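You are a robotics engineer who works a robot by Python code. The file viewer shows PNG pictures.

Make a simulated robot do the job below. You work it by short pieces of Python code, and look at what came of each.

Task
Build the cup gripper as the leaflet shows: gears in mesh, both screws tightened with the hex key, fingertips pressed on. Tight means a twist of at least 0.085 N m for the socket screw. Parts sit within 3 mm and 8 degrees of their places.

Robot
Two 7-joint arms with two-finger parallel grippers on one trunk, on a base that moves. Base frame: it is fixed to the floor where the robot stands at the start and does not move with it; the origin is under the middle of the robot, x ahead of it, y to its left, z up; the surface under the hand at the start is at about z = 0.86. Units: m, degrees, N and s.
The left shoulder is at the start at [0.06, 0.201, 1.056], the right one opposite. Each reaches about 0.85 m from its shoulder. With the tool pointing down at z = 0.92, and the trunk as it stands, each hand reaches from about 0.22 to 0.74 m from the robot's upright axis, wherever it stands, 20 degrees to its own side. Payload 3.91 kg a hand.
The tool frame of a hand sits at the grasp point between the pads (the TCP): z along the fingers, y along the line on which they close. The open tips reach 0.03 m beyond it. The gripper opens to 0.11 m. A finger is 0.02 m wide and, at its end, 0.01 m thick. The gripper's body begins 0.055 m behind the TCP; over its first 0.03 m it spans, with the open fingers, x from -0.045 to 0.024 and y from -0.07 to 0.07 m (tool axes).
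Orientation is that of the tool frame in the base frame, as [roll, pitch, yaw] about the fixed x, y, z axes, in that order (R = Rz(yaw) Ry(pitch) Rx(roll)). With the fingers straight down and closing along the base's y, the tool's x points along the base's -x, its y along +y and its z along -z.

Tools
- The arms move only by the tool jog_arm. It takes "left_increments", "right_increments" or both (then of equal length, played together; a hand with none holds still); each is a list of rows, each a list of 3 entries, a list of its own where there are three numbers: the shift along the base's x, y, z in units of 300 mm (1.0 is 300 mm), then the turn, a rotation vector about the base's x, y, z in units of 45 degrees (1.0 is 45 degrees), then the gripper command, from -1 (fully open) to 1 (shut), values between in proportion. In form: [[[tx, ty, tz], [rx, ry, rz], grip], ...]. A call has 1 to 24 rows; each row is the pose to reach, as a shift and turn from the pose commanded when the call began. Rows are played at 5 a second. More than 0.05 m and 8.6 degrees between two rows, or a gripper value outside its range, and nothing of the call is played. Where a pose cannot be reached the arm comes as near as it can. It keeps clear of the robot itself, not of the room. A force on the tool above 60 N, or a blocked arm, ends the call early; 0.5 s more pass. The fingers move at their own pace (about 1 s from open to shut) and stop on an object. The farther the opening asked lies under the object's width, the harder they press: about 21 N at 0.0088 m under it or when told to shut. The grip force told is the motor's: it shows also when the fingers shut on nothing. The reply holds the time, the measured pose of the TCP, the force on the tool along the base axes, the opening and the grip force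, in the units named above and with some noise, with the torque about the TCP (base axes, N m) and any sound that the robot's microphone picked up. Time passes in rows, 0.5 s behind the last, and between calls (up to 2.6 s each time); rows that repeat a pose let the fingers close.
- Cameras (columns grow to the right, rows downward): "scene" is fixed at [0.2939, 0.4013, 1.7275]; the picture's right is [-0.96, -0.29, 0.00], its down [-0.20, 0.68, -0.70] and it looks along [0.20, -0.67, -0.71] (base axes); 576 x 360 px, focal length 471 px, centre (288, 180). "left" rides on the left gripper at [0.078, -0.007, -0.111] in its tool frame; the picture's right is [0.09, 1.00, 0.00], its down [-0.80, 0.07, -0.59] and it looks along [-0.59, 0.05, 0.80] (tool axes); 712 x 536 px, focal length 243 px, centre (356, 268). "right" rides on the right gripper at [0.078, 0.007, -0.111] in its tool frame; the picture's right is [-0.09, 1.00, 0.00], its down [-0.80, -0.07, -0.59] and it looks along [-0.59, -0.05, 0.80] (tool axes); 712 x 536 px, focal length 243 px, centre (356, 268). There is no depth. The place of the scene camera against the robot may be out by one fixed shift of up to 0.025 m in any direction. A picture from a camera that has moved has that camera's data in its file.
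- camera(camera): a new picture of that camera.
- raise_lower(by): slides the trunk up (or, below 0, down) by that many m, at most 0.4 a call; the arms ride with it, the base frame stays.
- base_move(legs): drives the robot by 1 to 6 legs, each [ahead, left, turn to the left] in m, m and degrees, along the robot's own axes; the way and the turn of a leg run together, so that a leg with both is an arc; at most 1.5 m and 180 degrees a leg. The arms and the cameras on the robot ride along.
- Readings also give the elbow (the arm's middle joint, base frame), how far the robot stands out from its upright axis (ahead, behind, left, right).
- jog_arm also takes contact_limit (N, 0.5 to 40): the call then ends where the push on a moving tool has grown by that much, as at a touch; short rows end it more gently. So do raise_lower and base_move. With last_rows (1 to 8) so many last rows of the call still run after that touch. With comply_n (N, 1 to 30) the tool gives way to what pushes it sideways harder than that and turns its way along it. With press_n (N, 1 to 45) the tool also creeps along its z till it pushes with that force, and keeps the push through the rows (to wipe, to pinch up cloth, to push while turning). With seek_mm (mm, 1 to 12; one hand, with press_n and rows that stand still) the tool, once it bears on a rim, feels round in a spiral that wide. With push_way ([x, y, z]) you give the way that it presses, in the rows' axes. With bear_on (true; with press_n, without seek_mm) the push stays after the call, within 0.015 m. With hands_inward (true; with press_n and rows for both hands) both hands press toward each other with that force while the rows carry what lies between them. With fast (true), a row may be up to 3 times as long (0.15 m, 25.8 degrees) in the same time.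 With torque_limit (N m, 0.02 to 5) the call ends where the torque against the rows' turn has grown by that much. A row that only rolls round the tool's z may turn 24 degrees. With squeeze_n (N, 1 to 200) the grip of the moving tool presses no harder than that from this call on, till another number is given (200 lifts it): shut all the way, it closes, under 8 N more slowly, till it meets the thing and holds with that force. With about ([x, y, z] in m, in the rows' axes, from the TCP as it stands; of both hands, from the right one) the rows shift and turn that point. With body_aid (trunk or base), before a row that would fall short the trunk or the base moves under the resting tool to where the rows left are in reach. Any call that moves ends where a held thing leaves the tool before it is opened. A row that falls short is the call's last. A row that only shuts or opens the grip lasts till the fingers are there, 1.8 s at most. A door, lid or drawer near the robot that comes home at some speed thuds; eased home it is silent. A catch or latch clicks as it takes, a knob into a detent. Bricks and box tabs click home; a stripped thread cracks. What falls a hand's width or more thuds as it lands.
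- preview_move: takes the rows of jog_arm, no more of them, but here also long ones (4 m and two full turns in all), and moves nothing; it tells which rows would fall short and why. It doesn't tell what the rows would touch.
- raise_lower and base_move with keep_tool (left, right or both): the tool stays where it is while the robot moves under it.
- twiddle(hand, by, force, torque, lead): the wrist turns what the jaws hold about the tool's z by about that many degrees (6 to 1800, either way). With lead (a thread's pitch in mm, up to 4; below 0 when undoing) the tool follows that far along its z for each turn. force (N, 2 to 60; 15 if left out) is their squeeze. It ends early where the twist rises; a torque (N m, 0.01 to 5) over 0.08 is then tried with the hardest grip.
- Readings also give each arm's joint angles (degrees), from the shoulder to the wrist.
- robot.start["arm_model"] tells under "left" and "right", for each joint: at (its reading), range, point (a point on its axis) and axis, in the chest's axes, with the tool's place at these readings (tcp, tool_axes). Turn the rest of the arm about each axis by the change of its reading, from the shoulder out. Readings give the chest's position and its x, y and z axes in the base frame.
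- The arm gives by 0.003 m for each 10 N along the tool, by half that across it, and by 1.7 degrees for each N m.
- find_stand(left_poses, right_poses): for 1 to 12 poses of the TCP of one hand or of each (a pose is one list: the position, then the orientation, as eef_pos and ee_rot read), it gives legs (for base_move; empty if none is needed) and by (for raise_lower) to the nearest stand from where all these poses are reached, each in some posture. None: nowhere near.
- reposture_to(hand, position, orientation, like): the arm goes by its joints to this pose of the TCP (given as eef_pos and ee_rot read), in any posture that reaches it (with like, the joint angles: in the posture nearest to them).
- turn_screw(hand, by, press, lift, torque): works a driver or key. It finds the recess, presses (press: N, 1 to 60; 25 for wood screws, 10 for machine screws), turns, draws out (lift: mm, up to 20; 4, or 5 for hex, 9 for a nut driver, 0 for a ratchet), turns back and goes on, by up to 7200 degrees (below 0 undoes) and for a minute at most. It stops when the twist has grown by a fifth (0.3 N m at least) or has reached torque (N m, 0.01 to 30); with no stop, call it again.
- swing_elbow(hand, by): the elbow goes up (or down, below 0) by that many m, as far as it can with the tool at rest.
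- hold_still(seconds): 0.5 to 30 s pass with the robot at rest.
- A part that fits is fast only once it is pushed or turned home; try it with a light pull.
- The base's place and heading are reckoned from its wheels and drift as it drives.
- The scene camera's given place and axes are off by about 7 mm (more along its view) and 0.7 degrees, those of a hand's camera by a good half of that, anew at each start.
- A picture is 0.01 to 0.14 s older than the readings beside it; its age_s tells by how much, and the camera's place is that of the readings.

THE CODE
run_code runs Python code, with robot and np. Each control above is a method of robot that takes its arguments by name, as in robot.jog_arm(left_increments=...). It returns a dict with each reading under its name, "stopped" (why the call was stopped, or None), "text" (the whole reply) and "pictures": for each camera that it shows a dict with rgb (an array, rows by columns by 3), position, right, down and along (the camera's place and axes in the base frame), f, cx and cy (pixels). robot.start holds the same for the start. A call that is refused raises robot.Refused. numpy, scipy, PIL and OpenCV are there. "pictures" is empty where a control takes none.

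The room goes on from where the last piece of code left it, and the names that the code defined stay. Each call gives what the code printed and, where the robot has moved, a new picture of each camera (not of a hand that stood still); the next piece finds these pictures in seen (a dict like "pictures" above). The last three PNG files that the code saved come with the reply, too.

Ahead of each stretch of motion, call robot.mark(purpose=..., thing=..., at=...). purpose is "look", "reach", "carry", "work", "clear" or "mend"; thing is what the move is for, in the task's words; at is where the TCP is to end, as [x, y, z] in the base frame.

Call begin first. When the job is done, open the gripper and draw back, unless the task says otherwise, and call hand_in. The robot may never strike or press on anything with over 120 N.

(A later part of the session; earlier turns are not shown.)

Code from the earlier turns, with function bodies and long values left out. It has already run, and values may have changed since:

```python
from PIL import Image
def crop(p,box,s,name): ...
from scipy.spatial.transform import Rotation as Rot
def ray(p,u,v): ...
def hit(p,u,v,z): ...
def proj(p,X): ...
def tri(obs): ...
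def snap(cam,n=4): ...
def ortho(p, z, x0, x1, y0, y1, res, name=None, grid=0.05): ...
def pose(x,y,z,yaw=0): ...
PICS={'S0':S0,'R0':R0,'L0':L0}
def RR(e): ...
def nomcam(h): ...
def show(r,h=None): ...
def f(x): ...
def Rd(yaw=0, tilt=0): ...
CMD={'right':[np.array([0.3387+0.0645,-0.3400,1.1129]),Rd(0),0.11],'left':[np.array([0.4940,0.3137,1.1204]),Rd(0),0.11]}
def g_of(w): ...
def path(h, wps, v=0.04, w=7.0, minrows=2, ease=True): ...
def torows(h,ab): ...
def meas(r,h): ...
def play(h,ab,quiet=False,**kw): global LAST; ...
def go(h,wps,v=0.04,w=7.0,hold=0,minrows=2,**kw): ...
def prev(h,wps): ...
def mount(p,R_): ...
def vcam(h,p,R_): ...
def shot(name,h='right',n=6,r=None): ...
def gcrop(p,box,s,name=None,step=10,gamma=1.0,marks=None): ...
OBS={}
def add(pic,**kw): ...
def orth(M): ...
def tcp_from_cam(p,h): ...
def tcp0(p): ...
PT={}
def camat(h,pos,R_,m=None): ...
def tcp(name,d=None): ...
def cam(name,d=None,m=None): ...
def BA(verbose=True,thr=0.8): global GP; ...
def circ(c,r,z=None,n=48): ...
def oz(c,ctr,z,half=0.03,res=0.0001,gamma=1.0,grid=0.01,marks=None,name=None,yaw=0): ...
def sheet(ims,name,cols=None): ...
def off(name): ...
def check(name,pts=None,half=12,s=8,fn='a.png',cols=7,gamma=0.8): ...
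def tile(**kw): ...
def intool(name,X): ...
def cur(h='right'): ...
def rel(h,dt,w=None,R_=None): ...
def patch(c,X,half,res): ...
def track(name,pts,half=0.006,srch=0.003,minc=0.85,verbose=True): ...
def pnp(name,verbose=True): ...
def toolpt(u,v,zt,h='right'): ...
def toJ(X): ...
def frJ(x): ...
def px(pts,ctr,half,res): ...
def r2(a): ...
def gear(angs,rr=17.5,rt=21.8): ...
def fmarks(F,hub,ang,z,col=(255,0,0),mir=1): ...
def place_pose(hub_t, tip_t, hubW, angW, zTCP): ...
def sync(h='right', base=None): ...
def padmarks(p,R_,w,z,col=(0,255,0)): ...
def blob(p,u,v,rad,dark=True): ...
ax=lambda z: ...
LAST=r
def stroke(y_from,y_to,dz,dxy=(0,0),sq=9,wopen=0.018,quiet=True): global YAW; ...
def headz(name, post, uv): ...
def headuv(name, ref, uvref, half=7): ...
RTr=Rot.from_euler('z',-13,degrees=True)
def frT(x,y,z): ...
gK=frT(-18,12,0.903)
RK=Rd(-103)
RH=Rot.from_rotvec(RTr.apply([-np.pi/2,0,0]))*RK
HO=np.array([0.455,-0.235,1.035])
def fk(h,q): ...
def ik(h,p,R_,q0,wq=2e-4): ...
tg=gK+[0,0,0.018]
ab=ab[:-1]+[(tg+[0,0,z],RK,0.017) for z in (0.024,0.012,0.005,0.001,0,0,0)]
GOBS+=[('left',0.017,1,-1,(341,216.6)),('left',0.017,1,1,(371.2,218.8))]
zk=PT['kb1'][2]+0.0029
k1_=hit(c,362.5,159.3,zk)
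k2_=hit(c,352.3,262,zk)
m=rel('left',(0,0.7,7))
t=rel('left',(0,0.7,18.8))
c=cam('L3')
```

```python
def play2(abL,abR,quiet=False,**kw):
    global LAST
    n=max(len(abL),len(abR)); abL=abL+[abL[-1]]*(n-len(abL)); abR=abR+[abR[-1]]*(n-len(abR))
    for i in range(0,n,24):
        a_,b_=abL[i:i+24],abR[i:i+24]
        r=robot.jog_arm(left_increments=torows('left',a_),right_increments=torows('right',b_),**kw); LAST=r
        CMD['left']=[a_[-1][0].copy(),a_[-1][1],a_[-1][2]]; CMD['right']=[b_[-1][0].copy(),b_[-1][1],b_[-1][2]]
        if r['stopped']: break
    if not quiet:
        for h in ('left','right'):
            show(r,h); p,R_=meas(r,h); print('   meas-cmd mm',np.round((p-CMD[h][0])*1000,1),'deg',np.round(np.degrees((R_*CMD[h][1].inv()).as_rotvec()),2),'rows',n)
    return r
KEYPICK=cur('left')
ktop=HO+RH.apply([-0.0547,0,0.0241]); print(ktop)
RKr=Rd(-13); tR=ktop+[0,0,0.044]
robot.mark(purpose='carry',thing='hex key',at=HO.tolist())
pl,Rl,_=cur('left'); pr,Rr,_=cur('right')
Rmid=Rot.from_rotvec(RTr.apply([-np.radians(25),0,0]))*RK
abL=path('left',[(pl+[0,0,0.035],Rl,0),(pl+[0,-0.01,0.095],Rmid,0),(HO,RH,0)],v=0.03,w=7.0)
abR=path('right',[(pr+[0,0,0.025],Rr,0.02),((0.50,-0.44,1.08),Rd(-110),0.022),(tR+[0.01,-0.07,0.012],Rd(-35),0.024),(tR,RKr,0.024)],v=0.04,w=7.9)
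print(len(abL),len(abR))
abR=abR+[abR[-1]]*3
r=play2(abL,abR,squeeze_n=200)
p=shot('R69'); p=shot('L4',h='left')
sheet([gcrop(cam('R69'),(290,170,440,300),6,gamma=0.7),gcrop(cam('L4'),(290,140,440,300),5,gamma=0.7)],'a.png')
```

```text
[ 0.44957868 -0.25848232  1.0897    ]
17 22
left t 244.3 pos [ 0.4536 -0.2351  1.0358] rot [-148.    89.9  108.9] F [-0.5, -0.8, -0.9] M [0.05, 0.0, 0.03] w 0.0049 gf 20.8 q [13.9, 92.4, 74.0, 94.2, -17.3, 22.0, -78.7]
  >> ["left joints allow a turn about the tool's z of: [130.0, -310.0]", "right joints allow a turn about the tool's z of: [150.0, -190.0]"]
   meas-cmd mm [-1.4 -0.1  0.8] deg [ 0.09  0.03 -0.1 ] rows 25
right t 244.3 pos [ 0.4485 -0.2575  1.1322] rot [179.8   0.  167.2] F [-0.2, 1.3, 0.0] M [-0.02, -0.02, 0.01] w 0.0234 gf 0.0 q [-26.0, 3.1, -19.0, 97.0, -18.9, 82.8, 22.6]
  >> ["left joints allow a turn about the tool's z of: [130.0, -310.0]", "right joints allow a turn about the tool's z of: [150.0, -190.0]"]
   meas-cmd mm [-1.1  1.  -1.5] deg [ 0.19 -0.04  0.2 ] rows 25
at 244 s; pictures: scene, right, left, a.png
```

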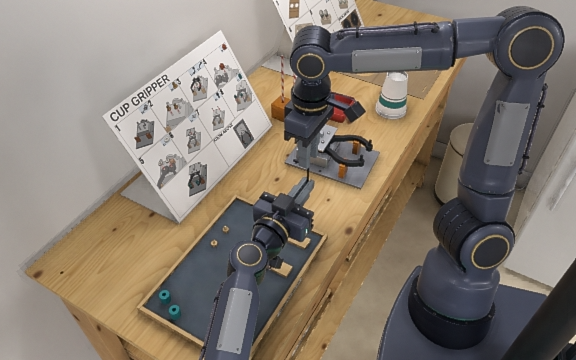

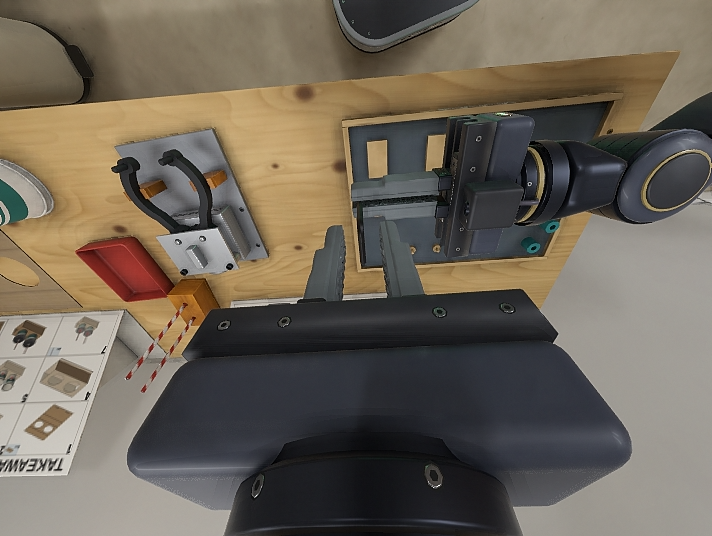

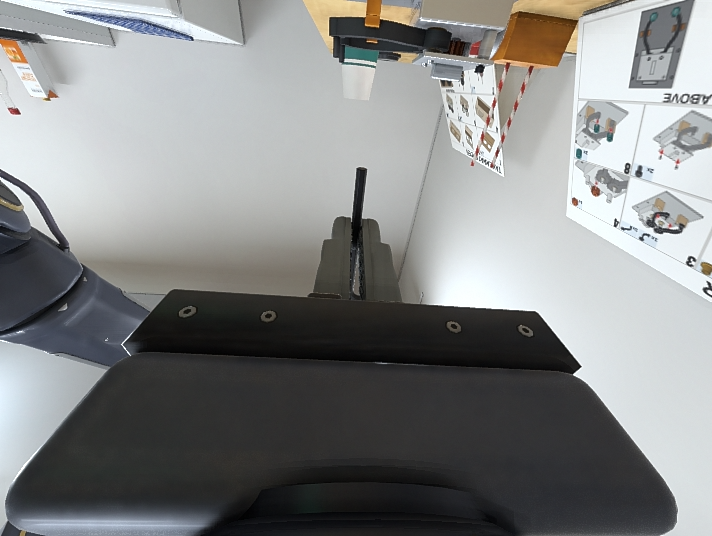

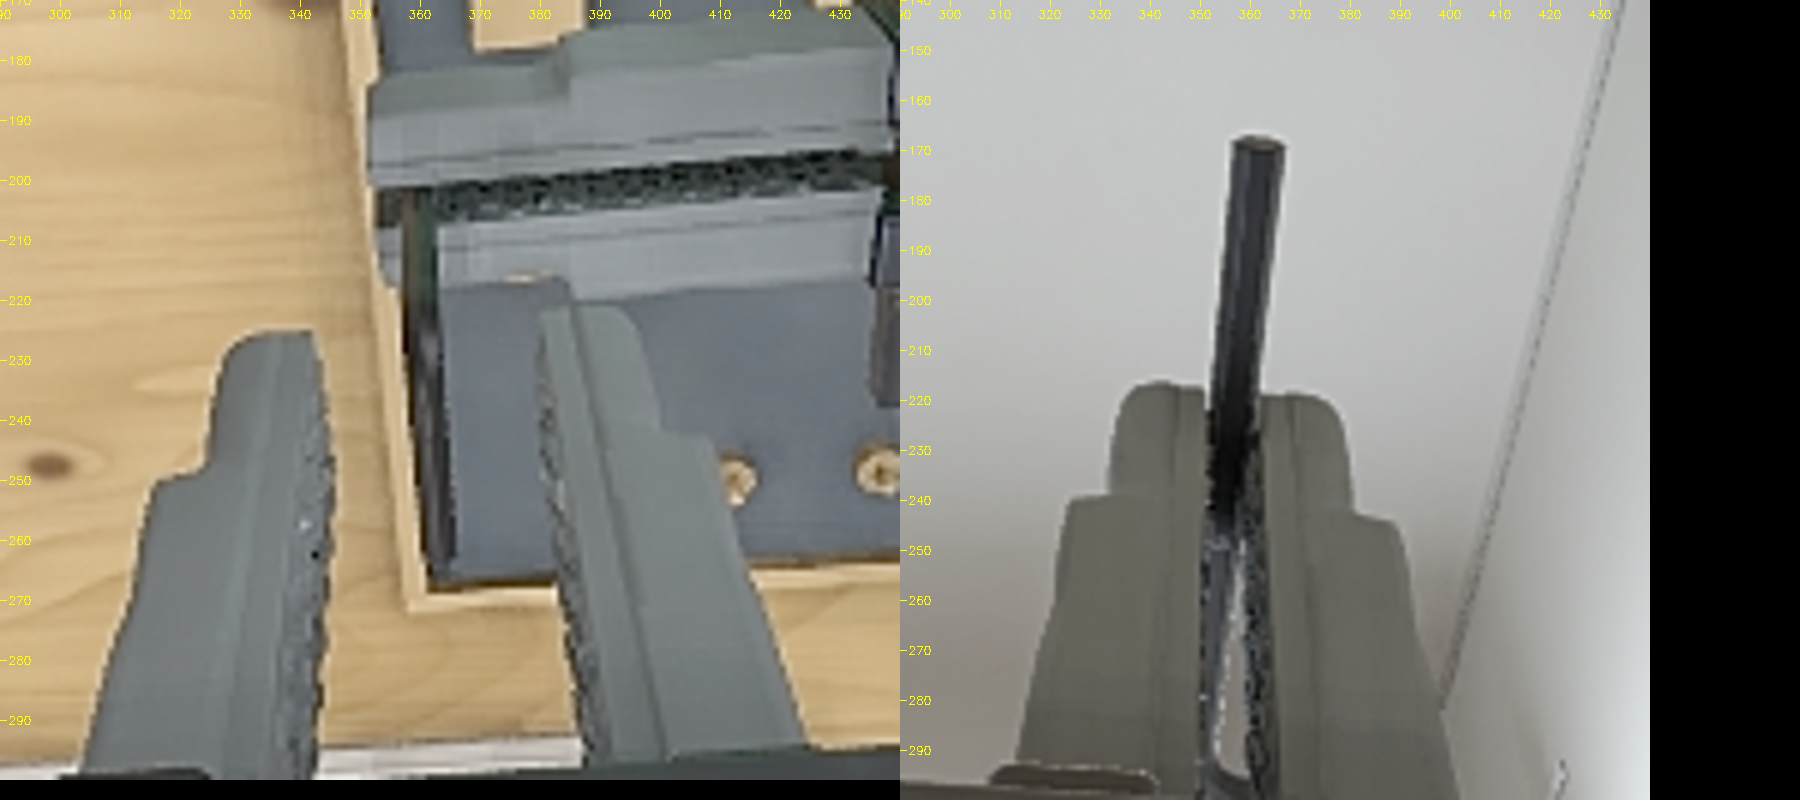

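```python
c=cam('R69')
gcrop(c,(290,160,430,310),7,'a.png')
Image.fromarray(c['rgb']).save('b.png')
p=shot('L5','left'); Image.fromarray(p['rgb']).save('c.png')
print(intool('R69',ktop)*1000, off('R69'))
```

```text
[-1.12887916 -1.34885941 43.14747374] (array([-0.00083345,  0.00144819, -0.00084903]), array([ 0.15552369, -0.04186195,  0.20519672]))
at 244 s; pictures: a.png, b.png, c.png
```

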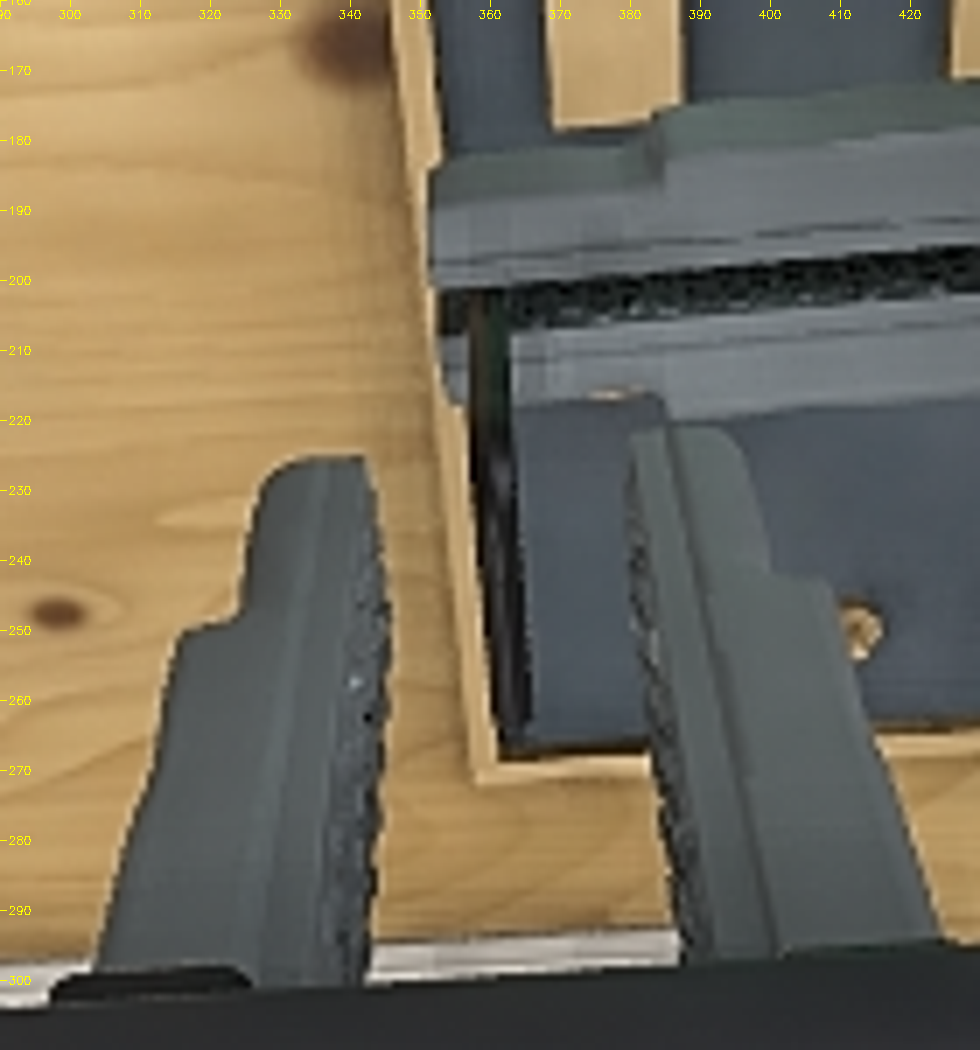

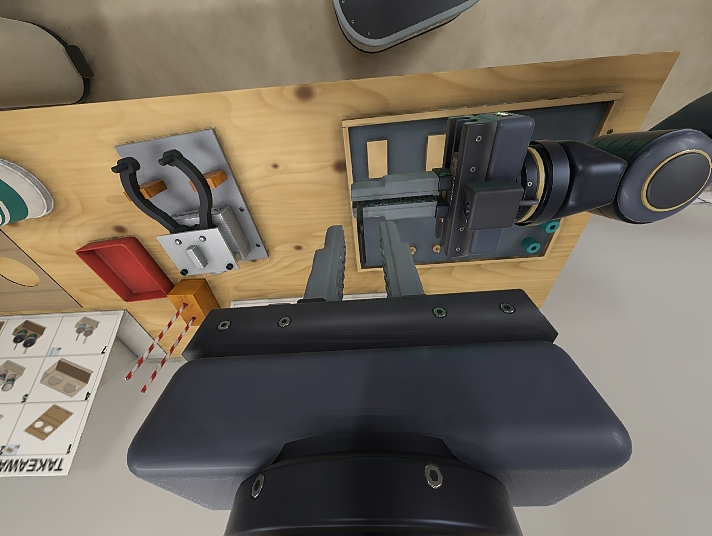

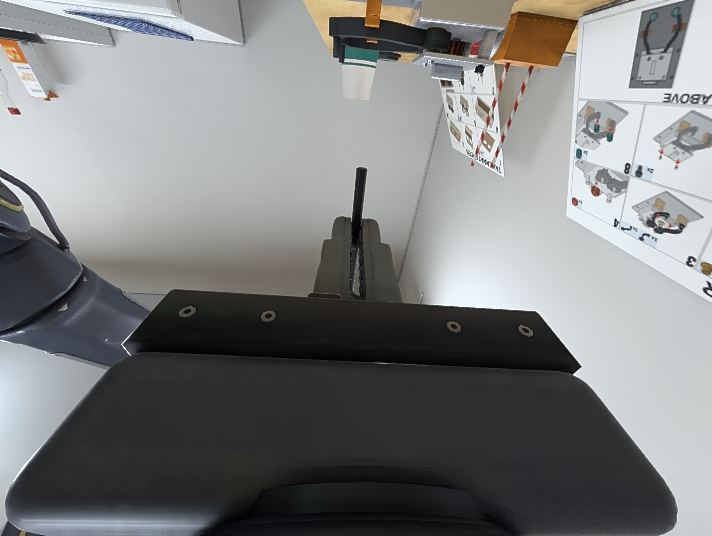

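```python
c0=camat('right',np.zeros(3),Rot.identity()); c0['rgb']=PICS['R69']['rgb']
def keymodel(x,y,zt):
    return np.array([[x,y,zt+45],[x,y,zt+2.5],[x-30.5,y,zt+2.5]])/1000
m1=proj(c0,keymodel(0,0,43.1)); m2=proj(c0,keymodel(-1.1,-1.35,43.1))
print(m1,m2)
gcrop(c0,(335,185,395,280),11,'a.png',gamma=0.55,marks=[(m1,(255,0,0),'o'),(m2,(0,255,0),'o')])
g=PICS['R69']['rgb'].astype(float).mean(2)
for v in (203,210,214,222,232,245,255,262):
    print(v,np.round(g[v,353:371]).astype(int))
```

```text
[[360.95928198 203.6815283 ]
 [361.61460108 226.02304704]
 [364.68245826 259.74917813]] [[359.53719695 205.00989971]
 [359.92191671 227.51018339]
 [363.13342208 260.97461674]]
203 [26 46 38 25 39 40 22 37 31 54 23 37 28 35 34 28 36 31]
210 [ 93  94  97 103  37  47  44  40  35  56 129 111 111 111 105 125 113 110]
214 [ 83 111 112 123  31  45  42  34  34  15 135 110 111 111 107 125 118 128]
222 [154 147 155 160   9  30  34  24  25  16  69  85  81  81  82  82  83  83]
232 [133 155 149 164 103  11  28  32  41  40  18  96  87  86  84  86  87  87]
245 [ 99 103 160 152 156 135  15  40  64  28  31  19  99  84  83  83  83  83]
255 [123 109 102 160 158 162 141  19  39  65  26  28  60  93  83  83  83  83]
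262 [116 109 104 120 157 153 177  69  30  48  50  27  22  65  75  73  74  77]
at 244 s; pictures: a.png
```

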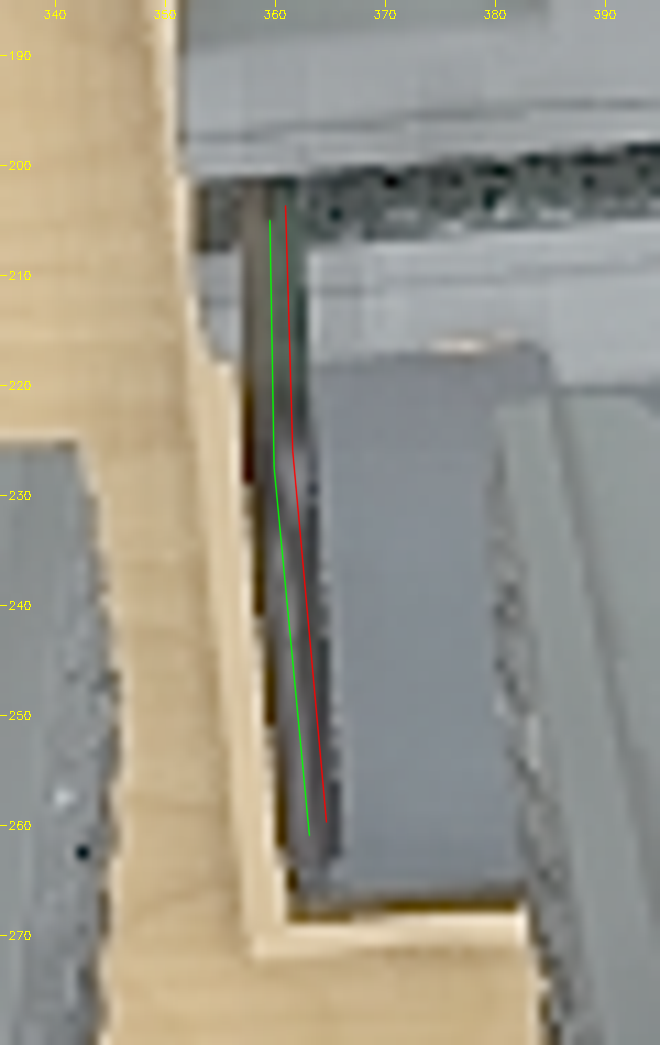

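```python
tg=rel('right',(-0.5,-0.9,41.0),0.016)
robot.mark(purpose='reach',thing='hex key',at=[float(x) for x in tg[0]])
r=go('right',[tg],v=0.012,hold=3)
show(r,'left')
shot('R70'); c0['rgb']=PICS['R70']['rgb']
m1=proj(c0,keymodel(0,0,2.1))
gcrop(c0,(325,200,405,310),9,'a.png',gamma=0.55,marks=[(m1,(255,0,0),'o')])
print(off('R70'),intool('R70',ktop)*1000)
g=PICS['R70']['rgb'].astype(float).mean(2)
for v in (226,232,238,245,255,262,275,285):
    print(v,np.round(g[v,353:375]).astype(int), np.round(np.interp(v+.5,m1[:,1],m1[:,0]),1))
```

```text
right t 246.2 pos [ 0.4501 -0.2583  1.0917] rot [179.7  -0.2 167.1] F [0.6, -0.1, 0.3] M [-0.03, 0.01, 0.02] w 0.0166 gf 0.0 q [-24.1, 4.6, -20.1, 102.4, -18.8, 75.4, 22.0]
  >> ["right joints allow a turn about the tool's z of: [150.0, -190.0]"]
   meas-cmd mm [ 0.2  1.2 -1. ] deg [0.34 0.13 0.1 ] rows 9
left t 246.2 pos [ 0.4536 -0.2352  1.0358] rot [-147.8   89.9  109.3] F [0.6, 0.7, 0.5] M [-0.01, 0.03, 0.01] w 0.0049 gf 20.8 q [13.9, 92.4, 74.0, 94.2, -17.3, 22.0, -78.7]
  >> ["right joints allow a turn about the tool's z of: [150.0, -190.0]"]
(array([-0.00061176,  0.0012389 , -0.00033356]), array([0.28050393, 0.16927265, 0.15265753])) [-0.3849107  -0.18149087  2.66420268]
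226 [16 32 33 42 36 33 30 32 22 25 19 33 41 37 36 53 67 56 29 33 47 38] 361.6
232 [ 37  60  62  69  69  25  31  33  17  18  17   9  85  70  70  70  73  77
  82  82 102  31] 361.8
238 [147  95  68  78  86  18  32  31  14  15  16   5  91  92  92  98  93  94
  97  95  92  77] 362.0
245 [ 95 152 148 145 157   8  27  29  21  13  17  13  34  92  83  80  81  83
  82  83  85  79] 362.2
255 [ 92  95 150 149 172  65   2  12  10  22  23  22   9  72  83  79  77  78
  80  81  81  83] 362.5
262 [107 103 118 154 152 167   3   8  10  13   6   6   3  32  90  75  77  75
  76  82  80  81] 363.0
275 [120 116 104  92 142 148 185   8  32  34  37  20  22  22  39  86  72  74
  73  72  72  71] 364.3
285 [127 127 121 116 106 131 149 179  11  31  36  46  23  26  10  87 124 101
 103 102 100 104] 365.3
at 246 s; pictures: scene, right, a.png
```

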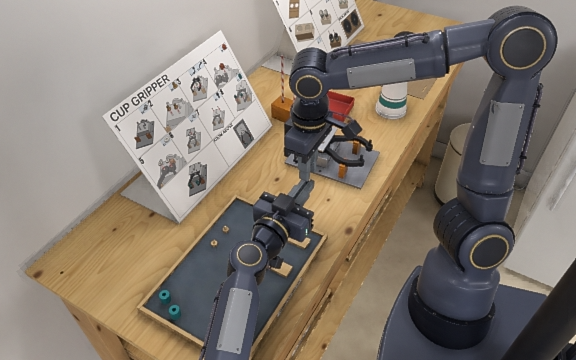

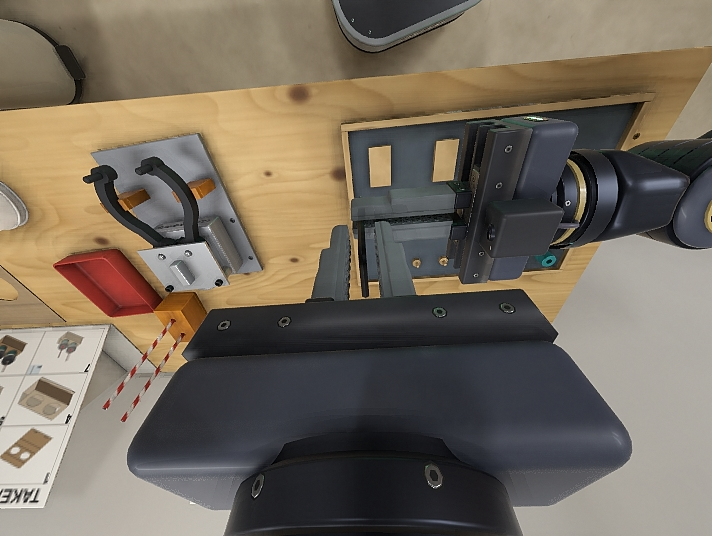

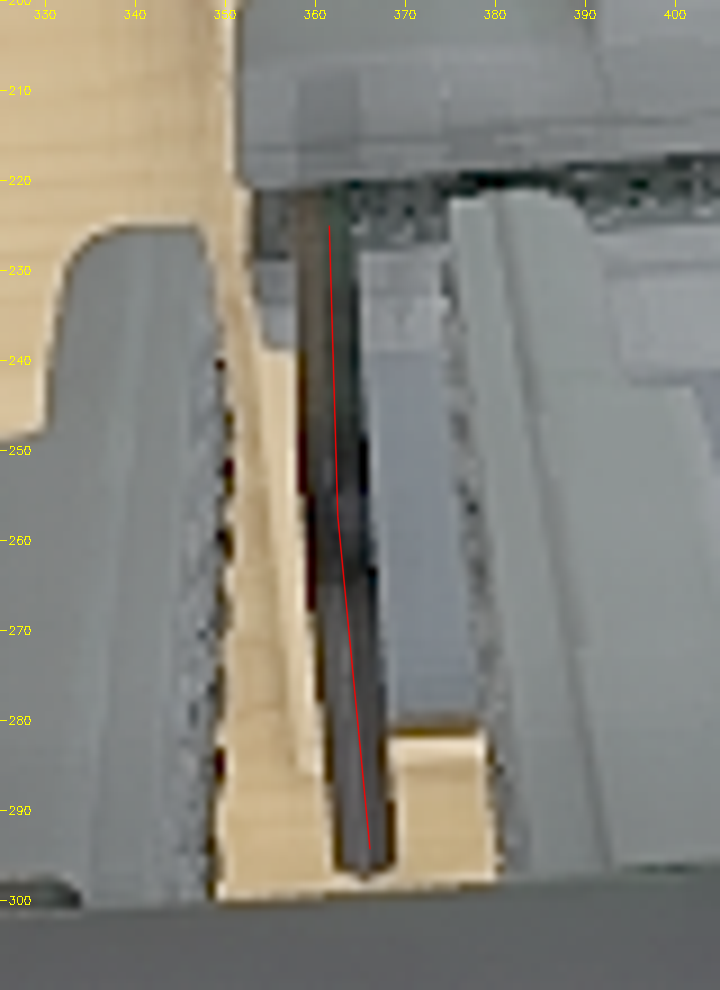

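```python
p,Rc,w=cur('right')
r=play('right',[(p,Rc,0.0)]*3)
show(r,'left')
shot('R71'); c0['rgb']=PICS['R71']['rgb']
gcrop(c0,(325,200,405,310),9,'a.png',gamma=0.55,marks=[(m1,(255,0,0),'o')])
```

```text
right t 247.4 pos [ 0.45   -0.2584  1.092 ] rot [179.8  -0.3 167.1] F [0.2, -0.5, 0.1] M [-0.03, 0.01, 0.03] w 0.005 gf 20.8 q [-24.1, 4.6, -20.1, 102.4, -18.8, 75.6, 22.0]
  >> ["right joints allow a turn about the tool's z of: [150.0, -190.0]"]
   meas-cmd mm [ 0.1  1.1 -0.7] deg [0.26 0.25 0.1 ] rows 3
left t 247.4 pos [ 0.4537 -0.2351  1.0358] rot [-155.9   89.8  101. ] F [0.8, 0.0, 0.2] M [0.04, -0.01, 0.01] w 0.0049 gf 21.1 q [13.9, 92.4, 74.0, 94.2, -17.3, 22.0, -78.7]
  >> ["right joints allow a turn about the tool's z of: [150.0, -190.0]"]
at 247 s; pictures: scene, right, left, a.png
```

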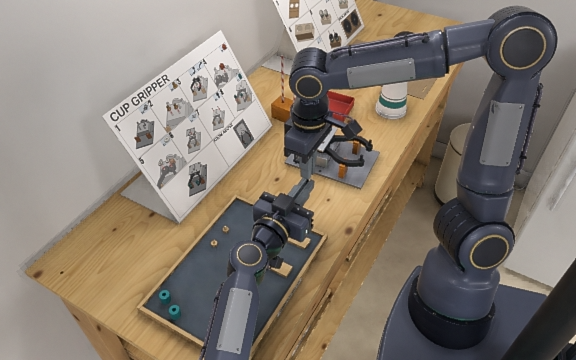

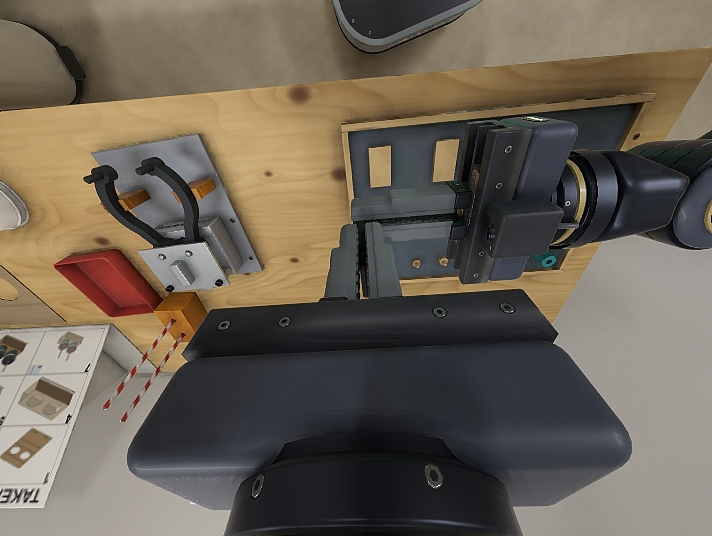

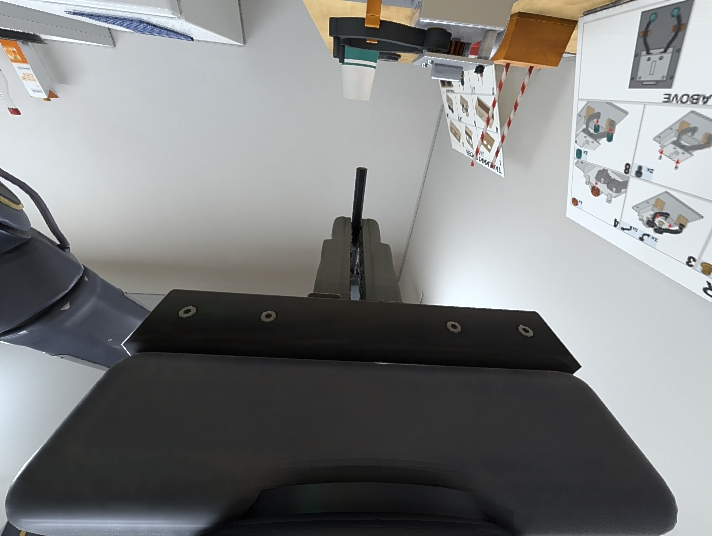

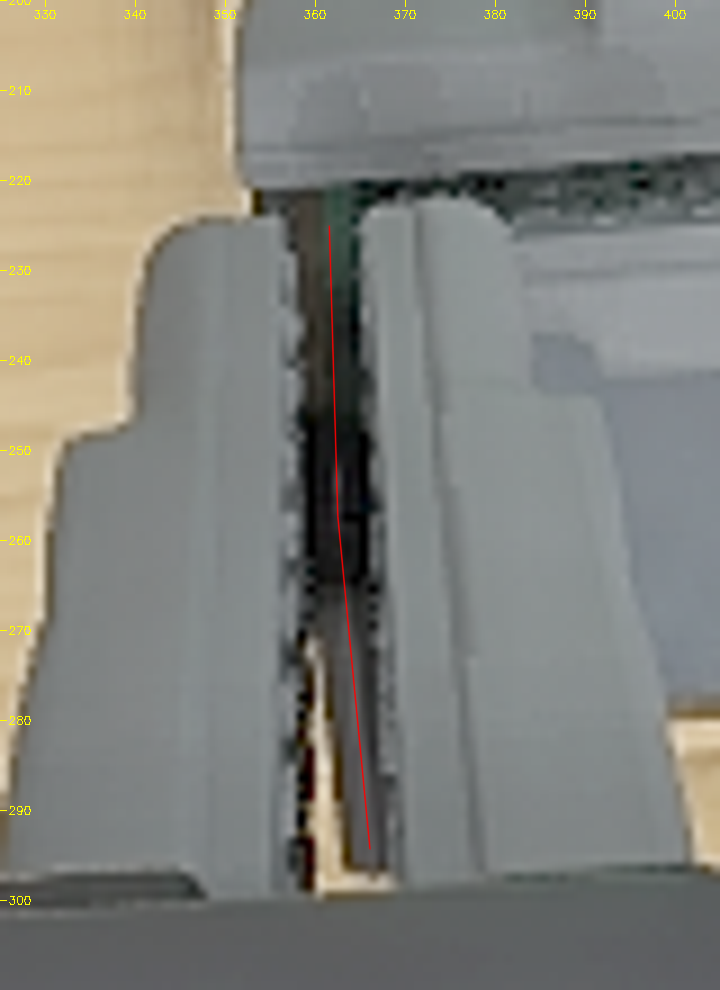

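```python
pl,Rl,_=cur('left')
robot.mark(purpose='clear',thing='hex key',at=[float(x) for x in pl])
r=play('left',[(pl,Rl,0.028)]*2)
show(r,'right')
shot('R72'); c0['rgb']=PICS['R72']['rgb']
m3=proj(c0,np.array([[0,0,0.097],[0,0,0.004]]))
gcrop(c0,(325,180,405,310),8,'a.png',gamma=0.55,marks=[(m3,(255,0,0),'o')])
shot('L6','left'); gcrop(PICS['L6'],(310,140,420,310),6,'b.png',gamma=0.7)
print(m3)
```

```text
left t 248.4 pos [ 0.4542 -0.2357  1.0361] rot [-142.2   89.7  114.6] F [0.8, 0.9, -0.1] M [0.03, -0.02, 0.0] w 0.0276 gf 0.0 q [13.9, 92.5, 74.0, 94.2, -17.3, 21.9, -78.7]
  >> ["left joints allow a turn about the tool's z of: [130.0, -310.0]"]
   meas-cmd mm [-0.8 -0.7  1.1] deg [ 0.27  0.13 -0.2 ] rows 2
right t 248.4 pos [ 0.45   -0.2583  1.092 ] rot [179.7  -0.2 167.1] F [-0.5, -0.2, -0.3] M [-0.01, 0.01, -0.01] w 0.005 gf 21.2 q [-24.0, 4.6, -20.1, 102.4, -18.7, 75.5, 21.9]
  >> ["left joints allow a turn about the tool's z of: [130.0, -310.0]"]
[[360.84760138 199.87404834]
 [362.55072191 257.93782138]]
at 248 s; pictures: scene, left, a.png, b.png
```

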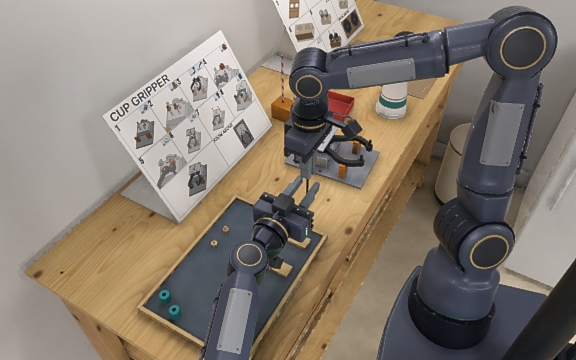

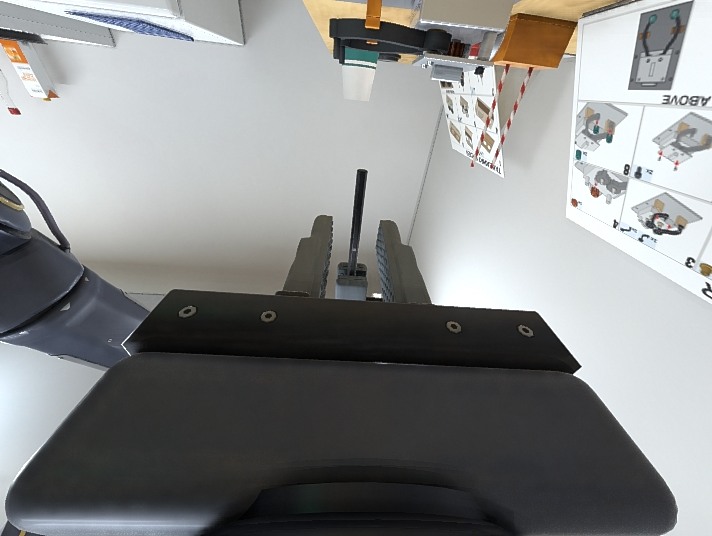

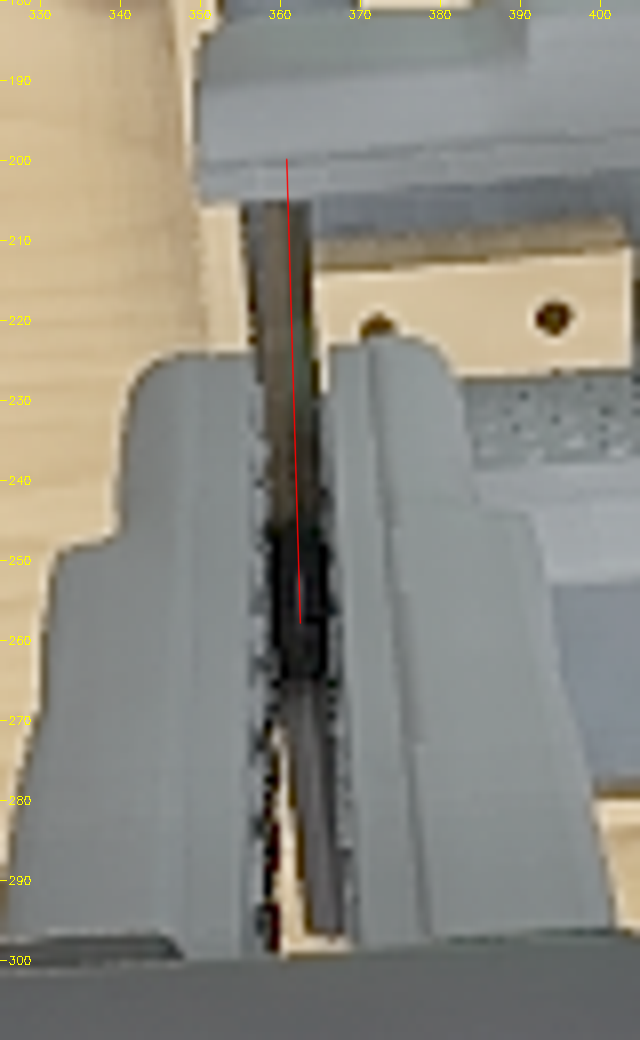

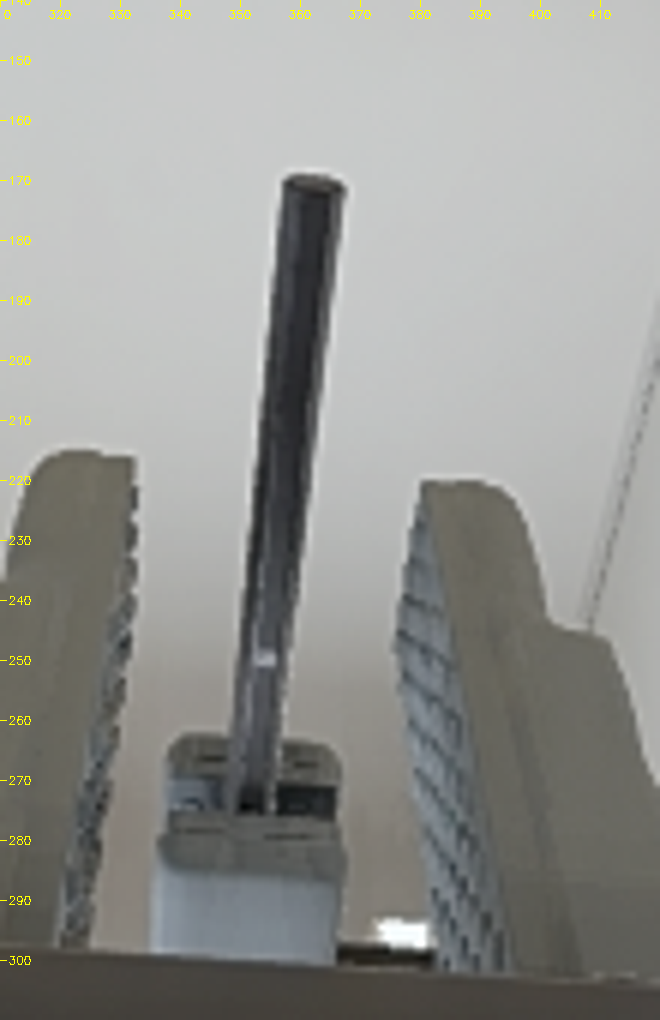

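```python
HOR=cur('right')
p,Rc,w=cur('right')
ydir=Rd(-13).apply([0,1,0])
tgt=np.array([PT['oL'][0],PT['oL'][1],0.9346+0.020+0.097])-np.array([0.0005,0.0007,0])
print(PT['oL'],PT['oR'],ydir)
wps=[(p-ydir*0.03,Rc,0),(tgt+[0,0.01,0.006],Rc,0),(tgt,Rc,0)]
print(prev('right',wps))
robot.mark(purpose='carry',thing='hex key',at=[float(x) for x in tgt])
ab=path('right',wps[:2],v=0.035)
sv=CMD['right']; CMD['right']=list(wps[1]); ab+=path('right',wps[2:],v=0.008,ease=False); CMD['right']=sv
ab+=[ab[-1]]*2
r=play('right',ab)
shot('R73'); shot('L7','left')
c0['rgb']=PICS['R73']['rgb']
gcrop(c0,(310,150,410,250),9,'a.png',gamma=0.7,marks=[(m3,(255,0,0),'o')])
gcrop(PICS['L7'],(390,20,490,160),7,'b.png',gamma=0.8)
```

```text
[ 0.52794312 -0.50333131  0.92474633] [ 0.51396367 -0.58200761  0.92471641] [2.24951054e-01 9.74370065e-01 1.22464680e-16]
every row is in reach
right t 252.1 pos [ 0.5267 -0.5022  1.0516] rot [179.7   0.  167.1] F [-0.2, 0.6, -0.1] M [0.03, 0.01, 0.0] w 0.005 gf 21.0 q [8.1, 27.2, -32.5, 68.1, -1.5, 76.2, -23.2]
  >> ["right joints allow a turn about the tool's z of: [230.0, -160.0]"]
   meas-cmd mm [-0.7  1.8  0. ] deg [ 0.29 -0.07  0.1 ] rows 14
at 252 s; pictures: scene, right, a.png, b.png
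```

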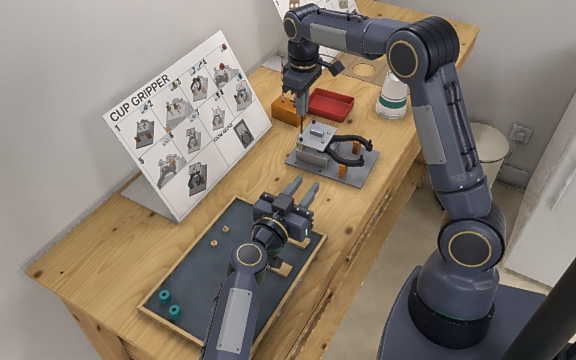

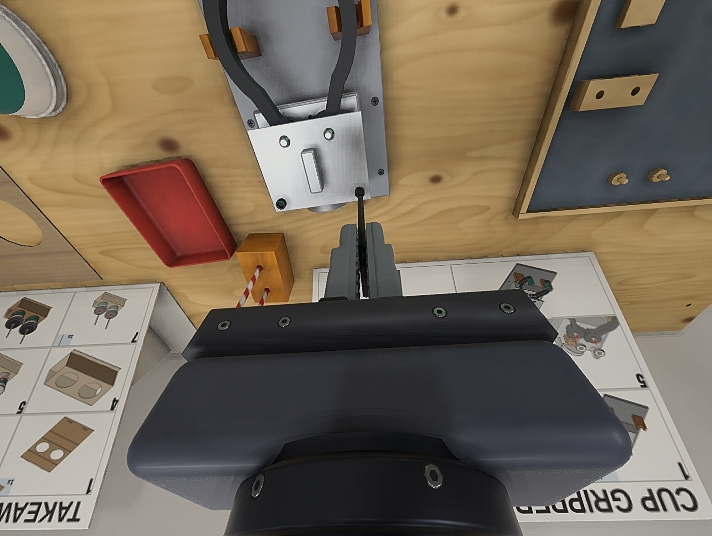

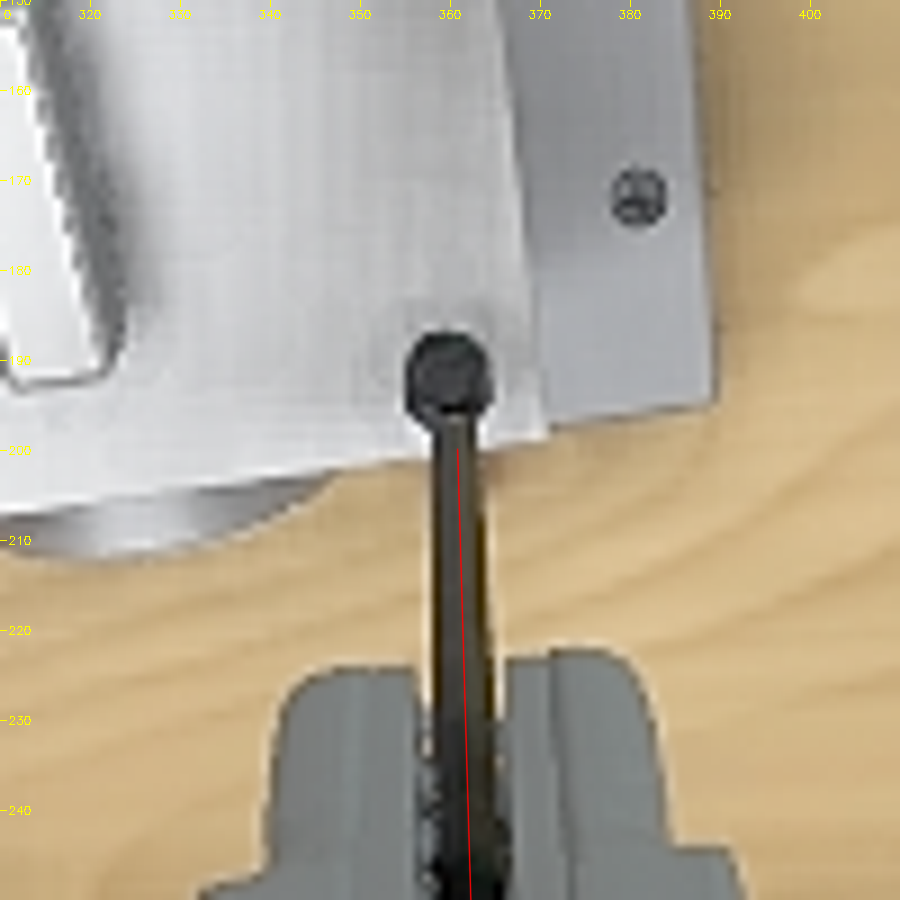

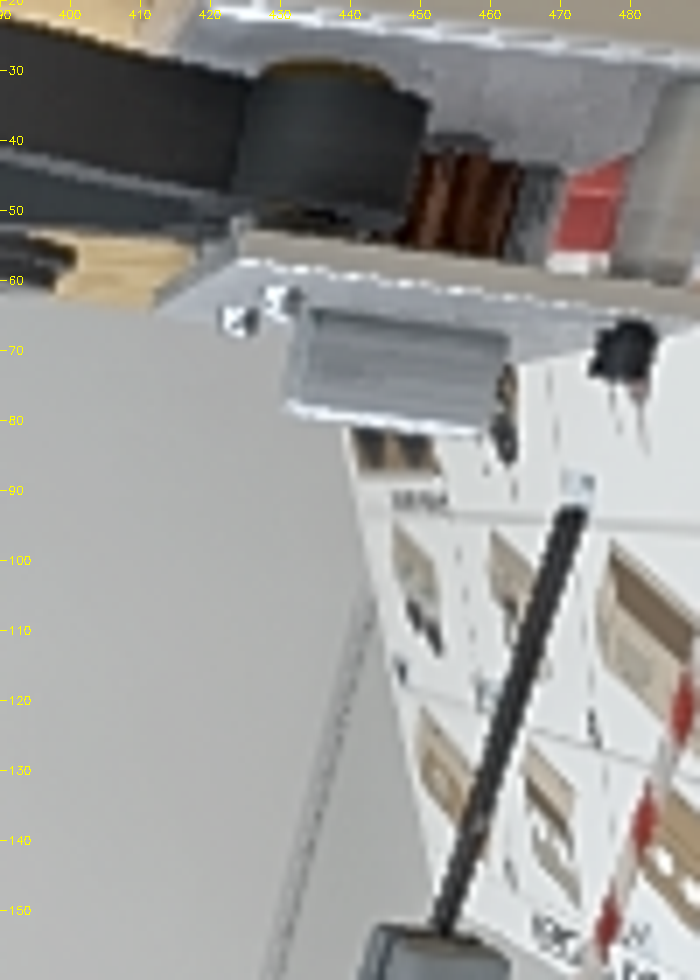

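```python
cR=cam('R73'); cL=cam('L7')
gcrop(cR,(345,180,375,215),24,'a.png',gamma=0.5,step=5)
gcrop(cL,(455,58,495,108),18,'b.png',gamma=0.6,step=5)
```

```text
at 252 s; pictures: a.png, b.png
```

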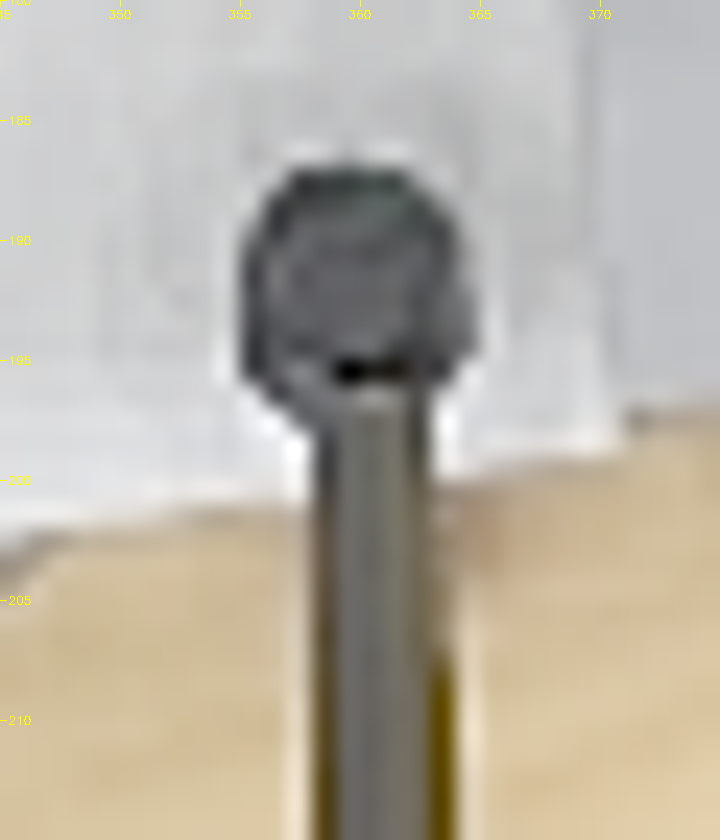

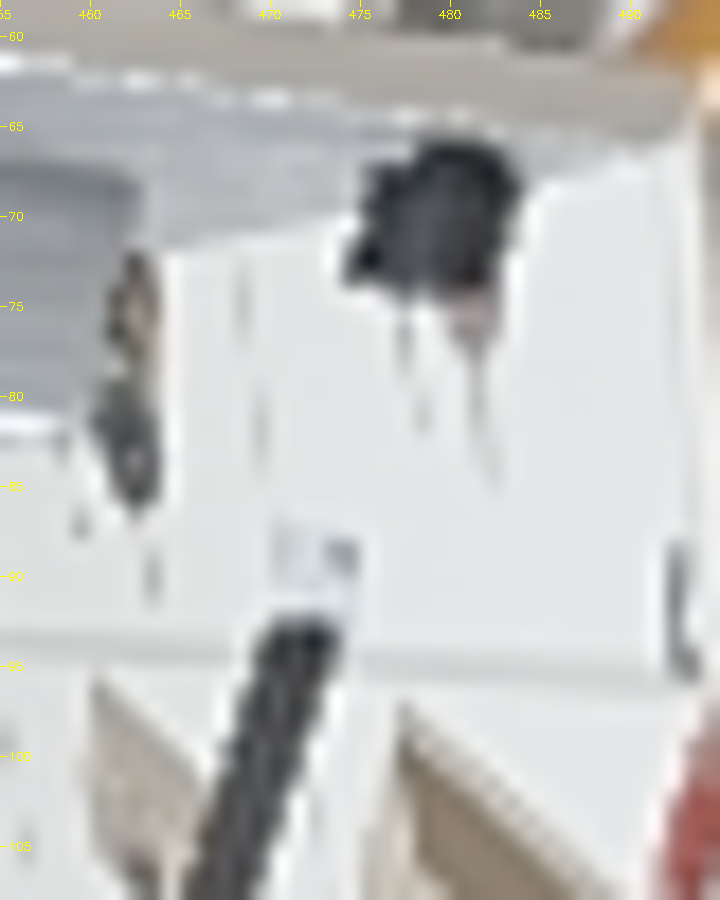

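```python
JP=['js1','js2','js3','js4','rL1','rL2','rL3','rL4','rR1','rR2','rR3','rR4','k1','k2']
track('R73',JP); 
if any(k[0]=='R73' for k in OBS): pnp('R73')
cR=cam('R73'); cL=cam('L7')
S,e=tri([(cR,360.0,193.3),(cL,478.3,73.5)]); print('screw',S,e, 'PT',PT['oL'], 'proj',proj(cR,[*PT['oL'][:2],0.9346]),proj(cL,[*PT['oL'][:2],0.9346]))
T,e=tri([(cR,360.5,198.4),(cL,471.9,92.3)]); print('tip',T,e,'diff',(T-S)*1e3)
print('tip in tool',intool('R73',T)*1e3, toolpt(360.5,198.4,97))
cR2=cam('R72'); T2,e=tri([(cR2,360.5,198.4),(cam('L6'),362.3,170.8)]); print('from L6',intool('R72',T2)*1e3,e)
print(tcp('R73')[0],off('R73'))
```

```text
R73 tracked ['js1', 'js2', 'rR1', 'rR3', 'k2']
R73 dp [ 0.45 -0.37 -0.41] [-0.04 -0.05  0.  ] rms 0.25 {} | tcp [ 0.527  -0.5025  1.0515] off [-0.46  1.58 -0.08] [ 0.18 -0.17  0.18]
screw [ 0.52711172 -0.50284963  0.93645937] [[-0.2, -0.4], [0.3, 0.2]] PT [ 0.52794312 -0.50333131  0.92474633] proj [359.59270867 193.15508275] [479.94803806  71.69375344]
tip [ 0.52597757 -0.50211599  0.95381674] [[-0.1, -0.1], [0.1, 0.1]] diff [-1.13415271  0.73364473 17.35736479]
tip in tool [ 1.27777319 -0.2598993  97.7036545 ] [ 1.40185491 -0.1976876  97.        ]
from L6 [ 0.88620843 -0.12667011 96.8497276 ] [[0.1, 0.6], [-0.9, -0.5]]
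[ 0.52698517 -0.50245513  1.05152331] (array([-4.57947504e-04,  1.57618736e-03, -7.66930328e-05]), array([ 0.18092172, -0.17384863,  0.17747814]))
at 252 s; pictures: none, as the robot has not moved
```

```python
TIP=np.array([1.1,-0.2,97.2])/1000
p,Rc,w=cur('right')
tgt=p+[0.0009,-0.0005,-0.013]
robot.mark(purpose='carry',thing='hex key',at=[float(x) for x in tgt])
r=go('right',[(tgt,Rc,0)],v=0.006,hold=2)
shot('R74'); shot('L8','left')
track('R74',JP); pnp('R74')
a,Ra=tcp('R74'); print('tip',a+Ra.apply(TIP),'screw',PT['oL'])
cR=cam('R74'); cL=cam('L8')
A=gcrop(cR,(345,180,375,215),20,gamma=0.5,step=5,marks=[(proj(cR,[*PT['oL'][:2],0.9346]),(255,0,0)),(proj(cR,a+Ra.apply(TIP)),(0,255,0))])
B=gcrop(cL,(458,58,498,108),14,gamma=0.6,step=5)
Image.fromarray(np.hstack([A,B])).save('a.png')
```

```text
right t 253.6 pos [ 0.5281 -0.5031  1.0391] rot [179.7   0.  167.1] F [0.0, 0.0, -0.2] M [0.0, 0.0, 0.01] w 0.005 gf 20.9 q [8.6, 28.0, -32.3, 69.2, -1.2, 74.4, -23.2]
  >> ["right joints allow a turn about the tool's z of: [230.0, -160.0]"]
   meas-cmd mm [-0.2  1.4  0.5] deg [ 0.29 -0.07  0.1 ] rows 7
R74 tracked ['js1', 'js2', 'rR1', 'rR3', 'k2']
R74 dp [ 0.31  0.17 -0.08] [ 0.01 -0.04 -0.02] rms 0.31 {} | tcp [ 0.5283 -0.5026  1.0388] off [-0.    1.9   0.19] [ 0.31 -0.14  0.15]
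tip [ 0.52745608 -0.50205991  0.9415895 ] screw [ 0.52794312 -0.50333131  0.92474633]
at 254 s; pictures: scene, right, a.png
```

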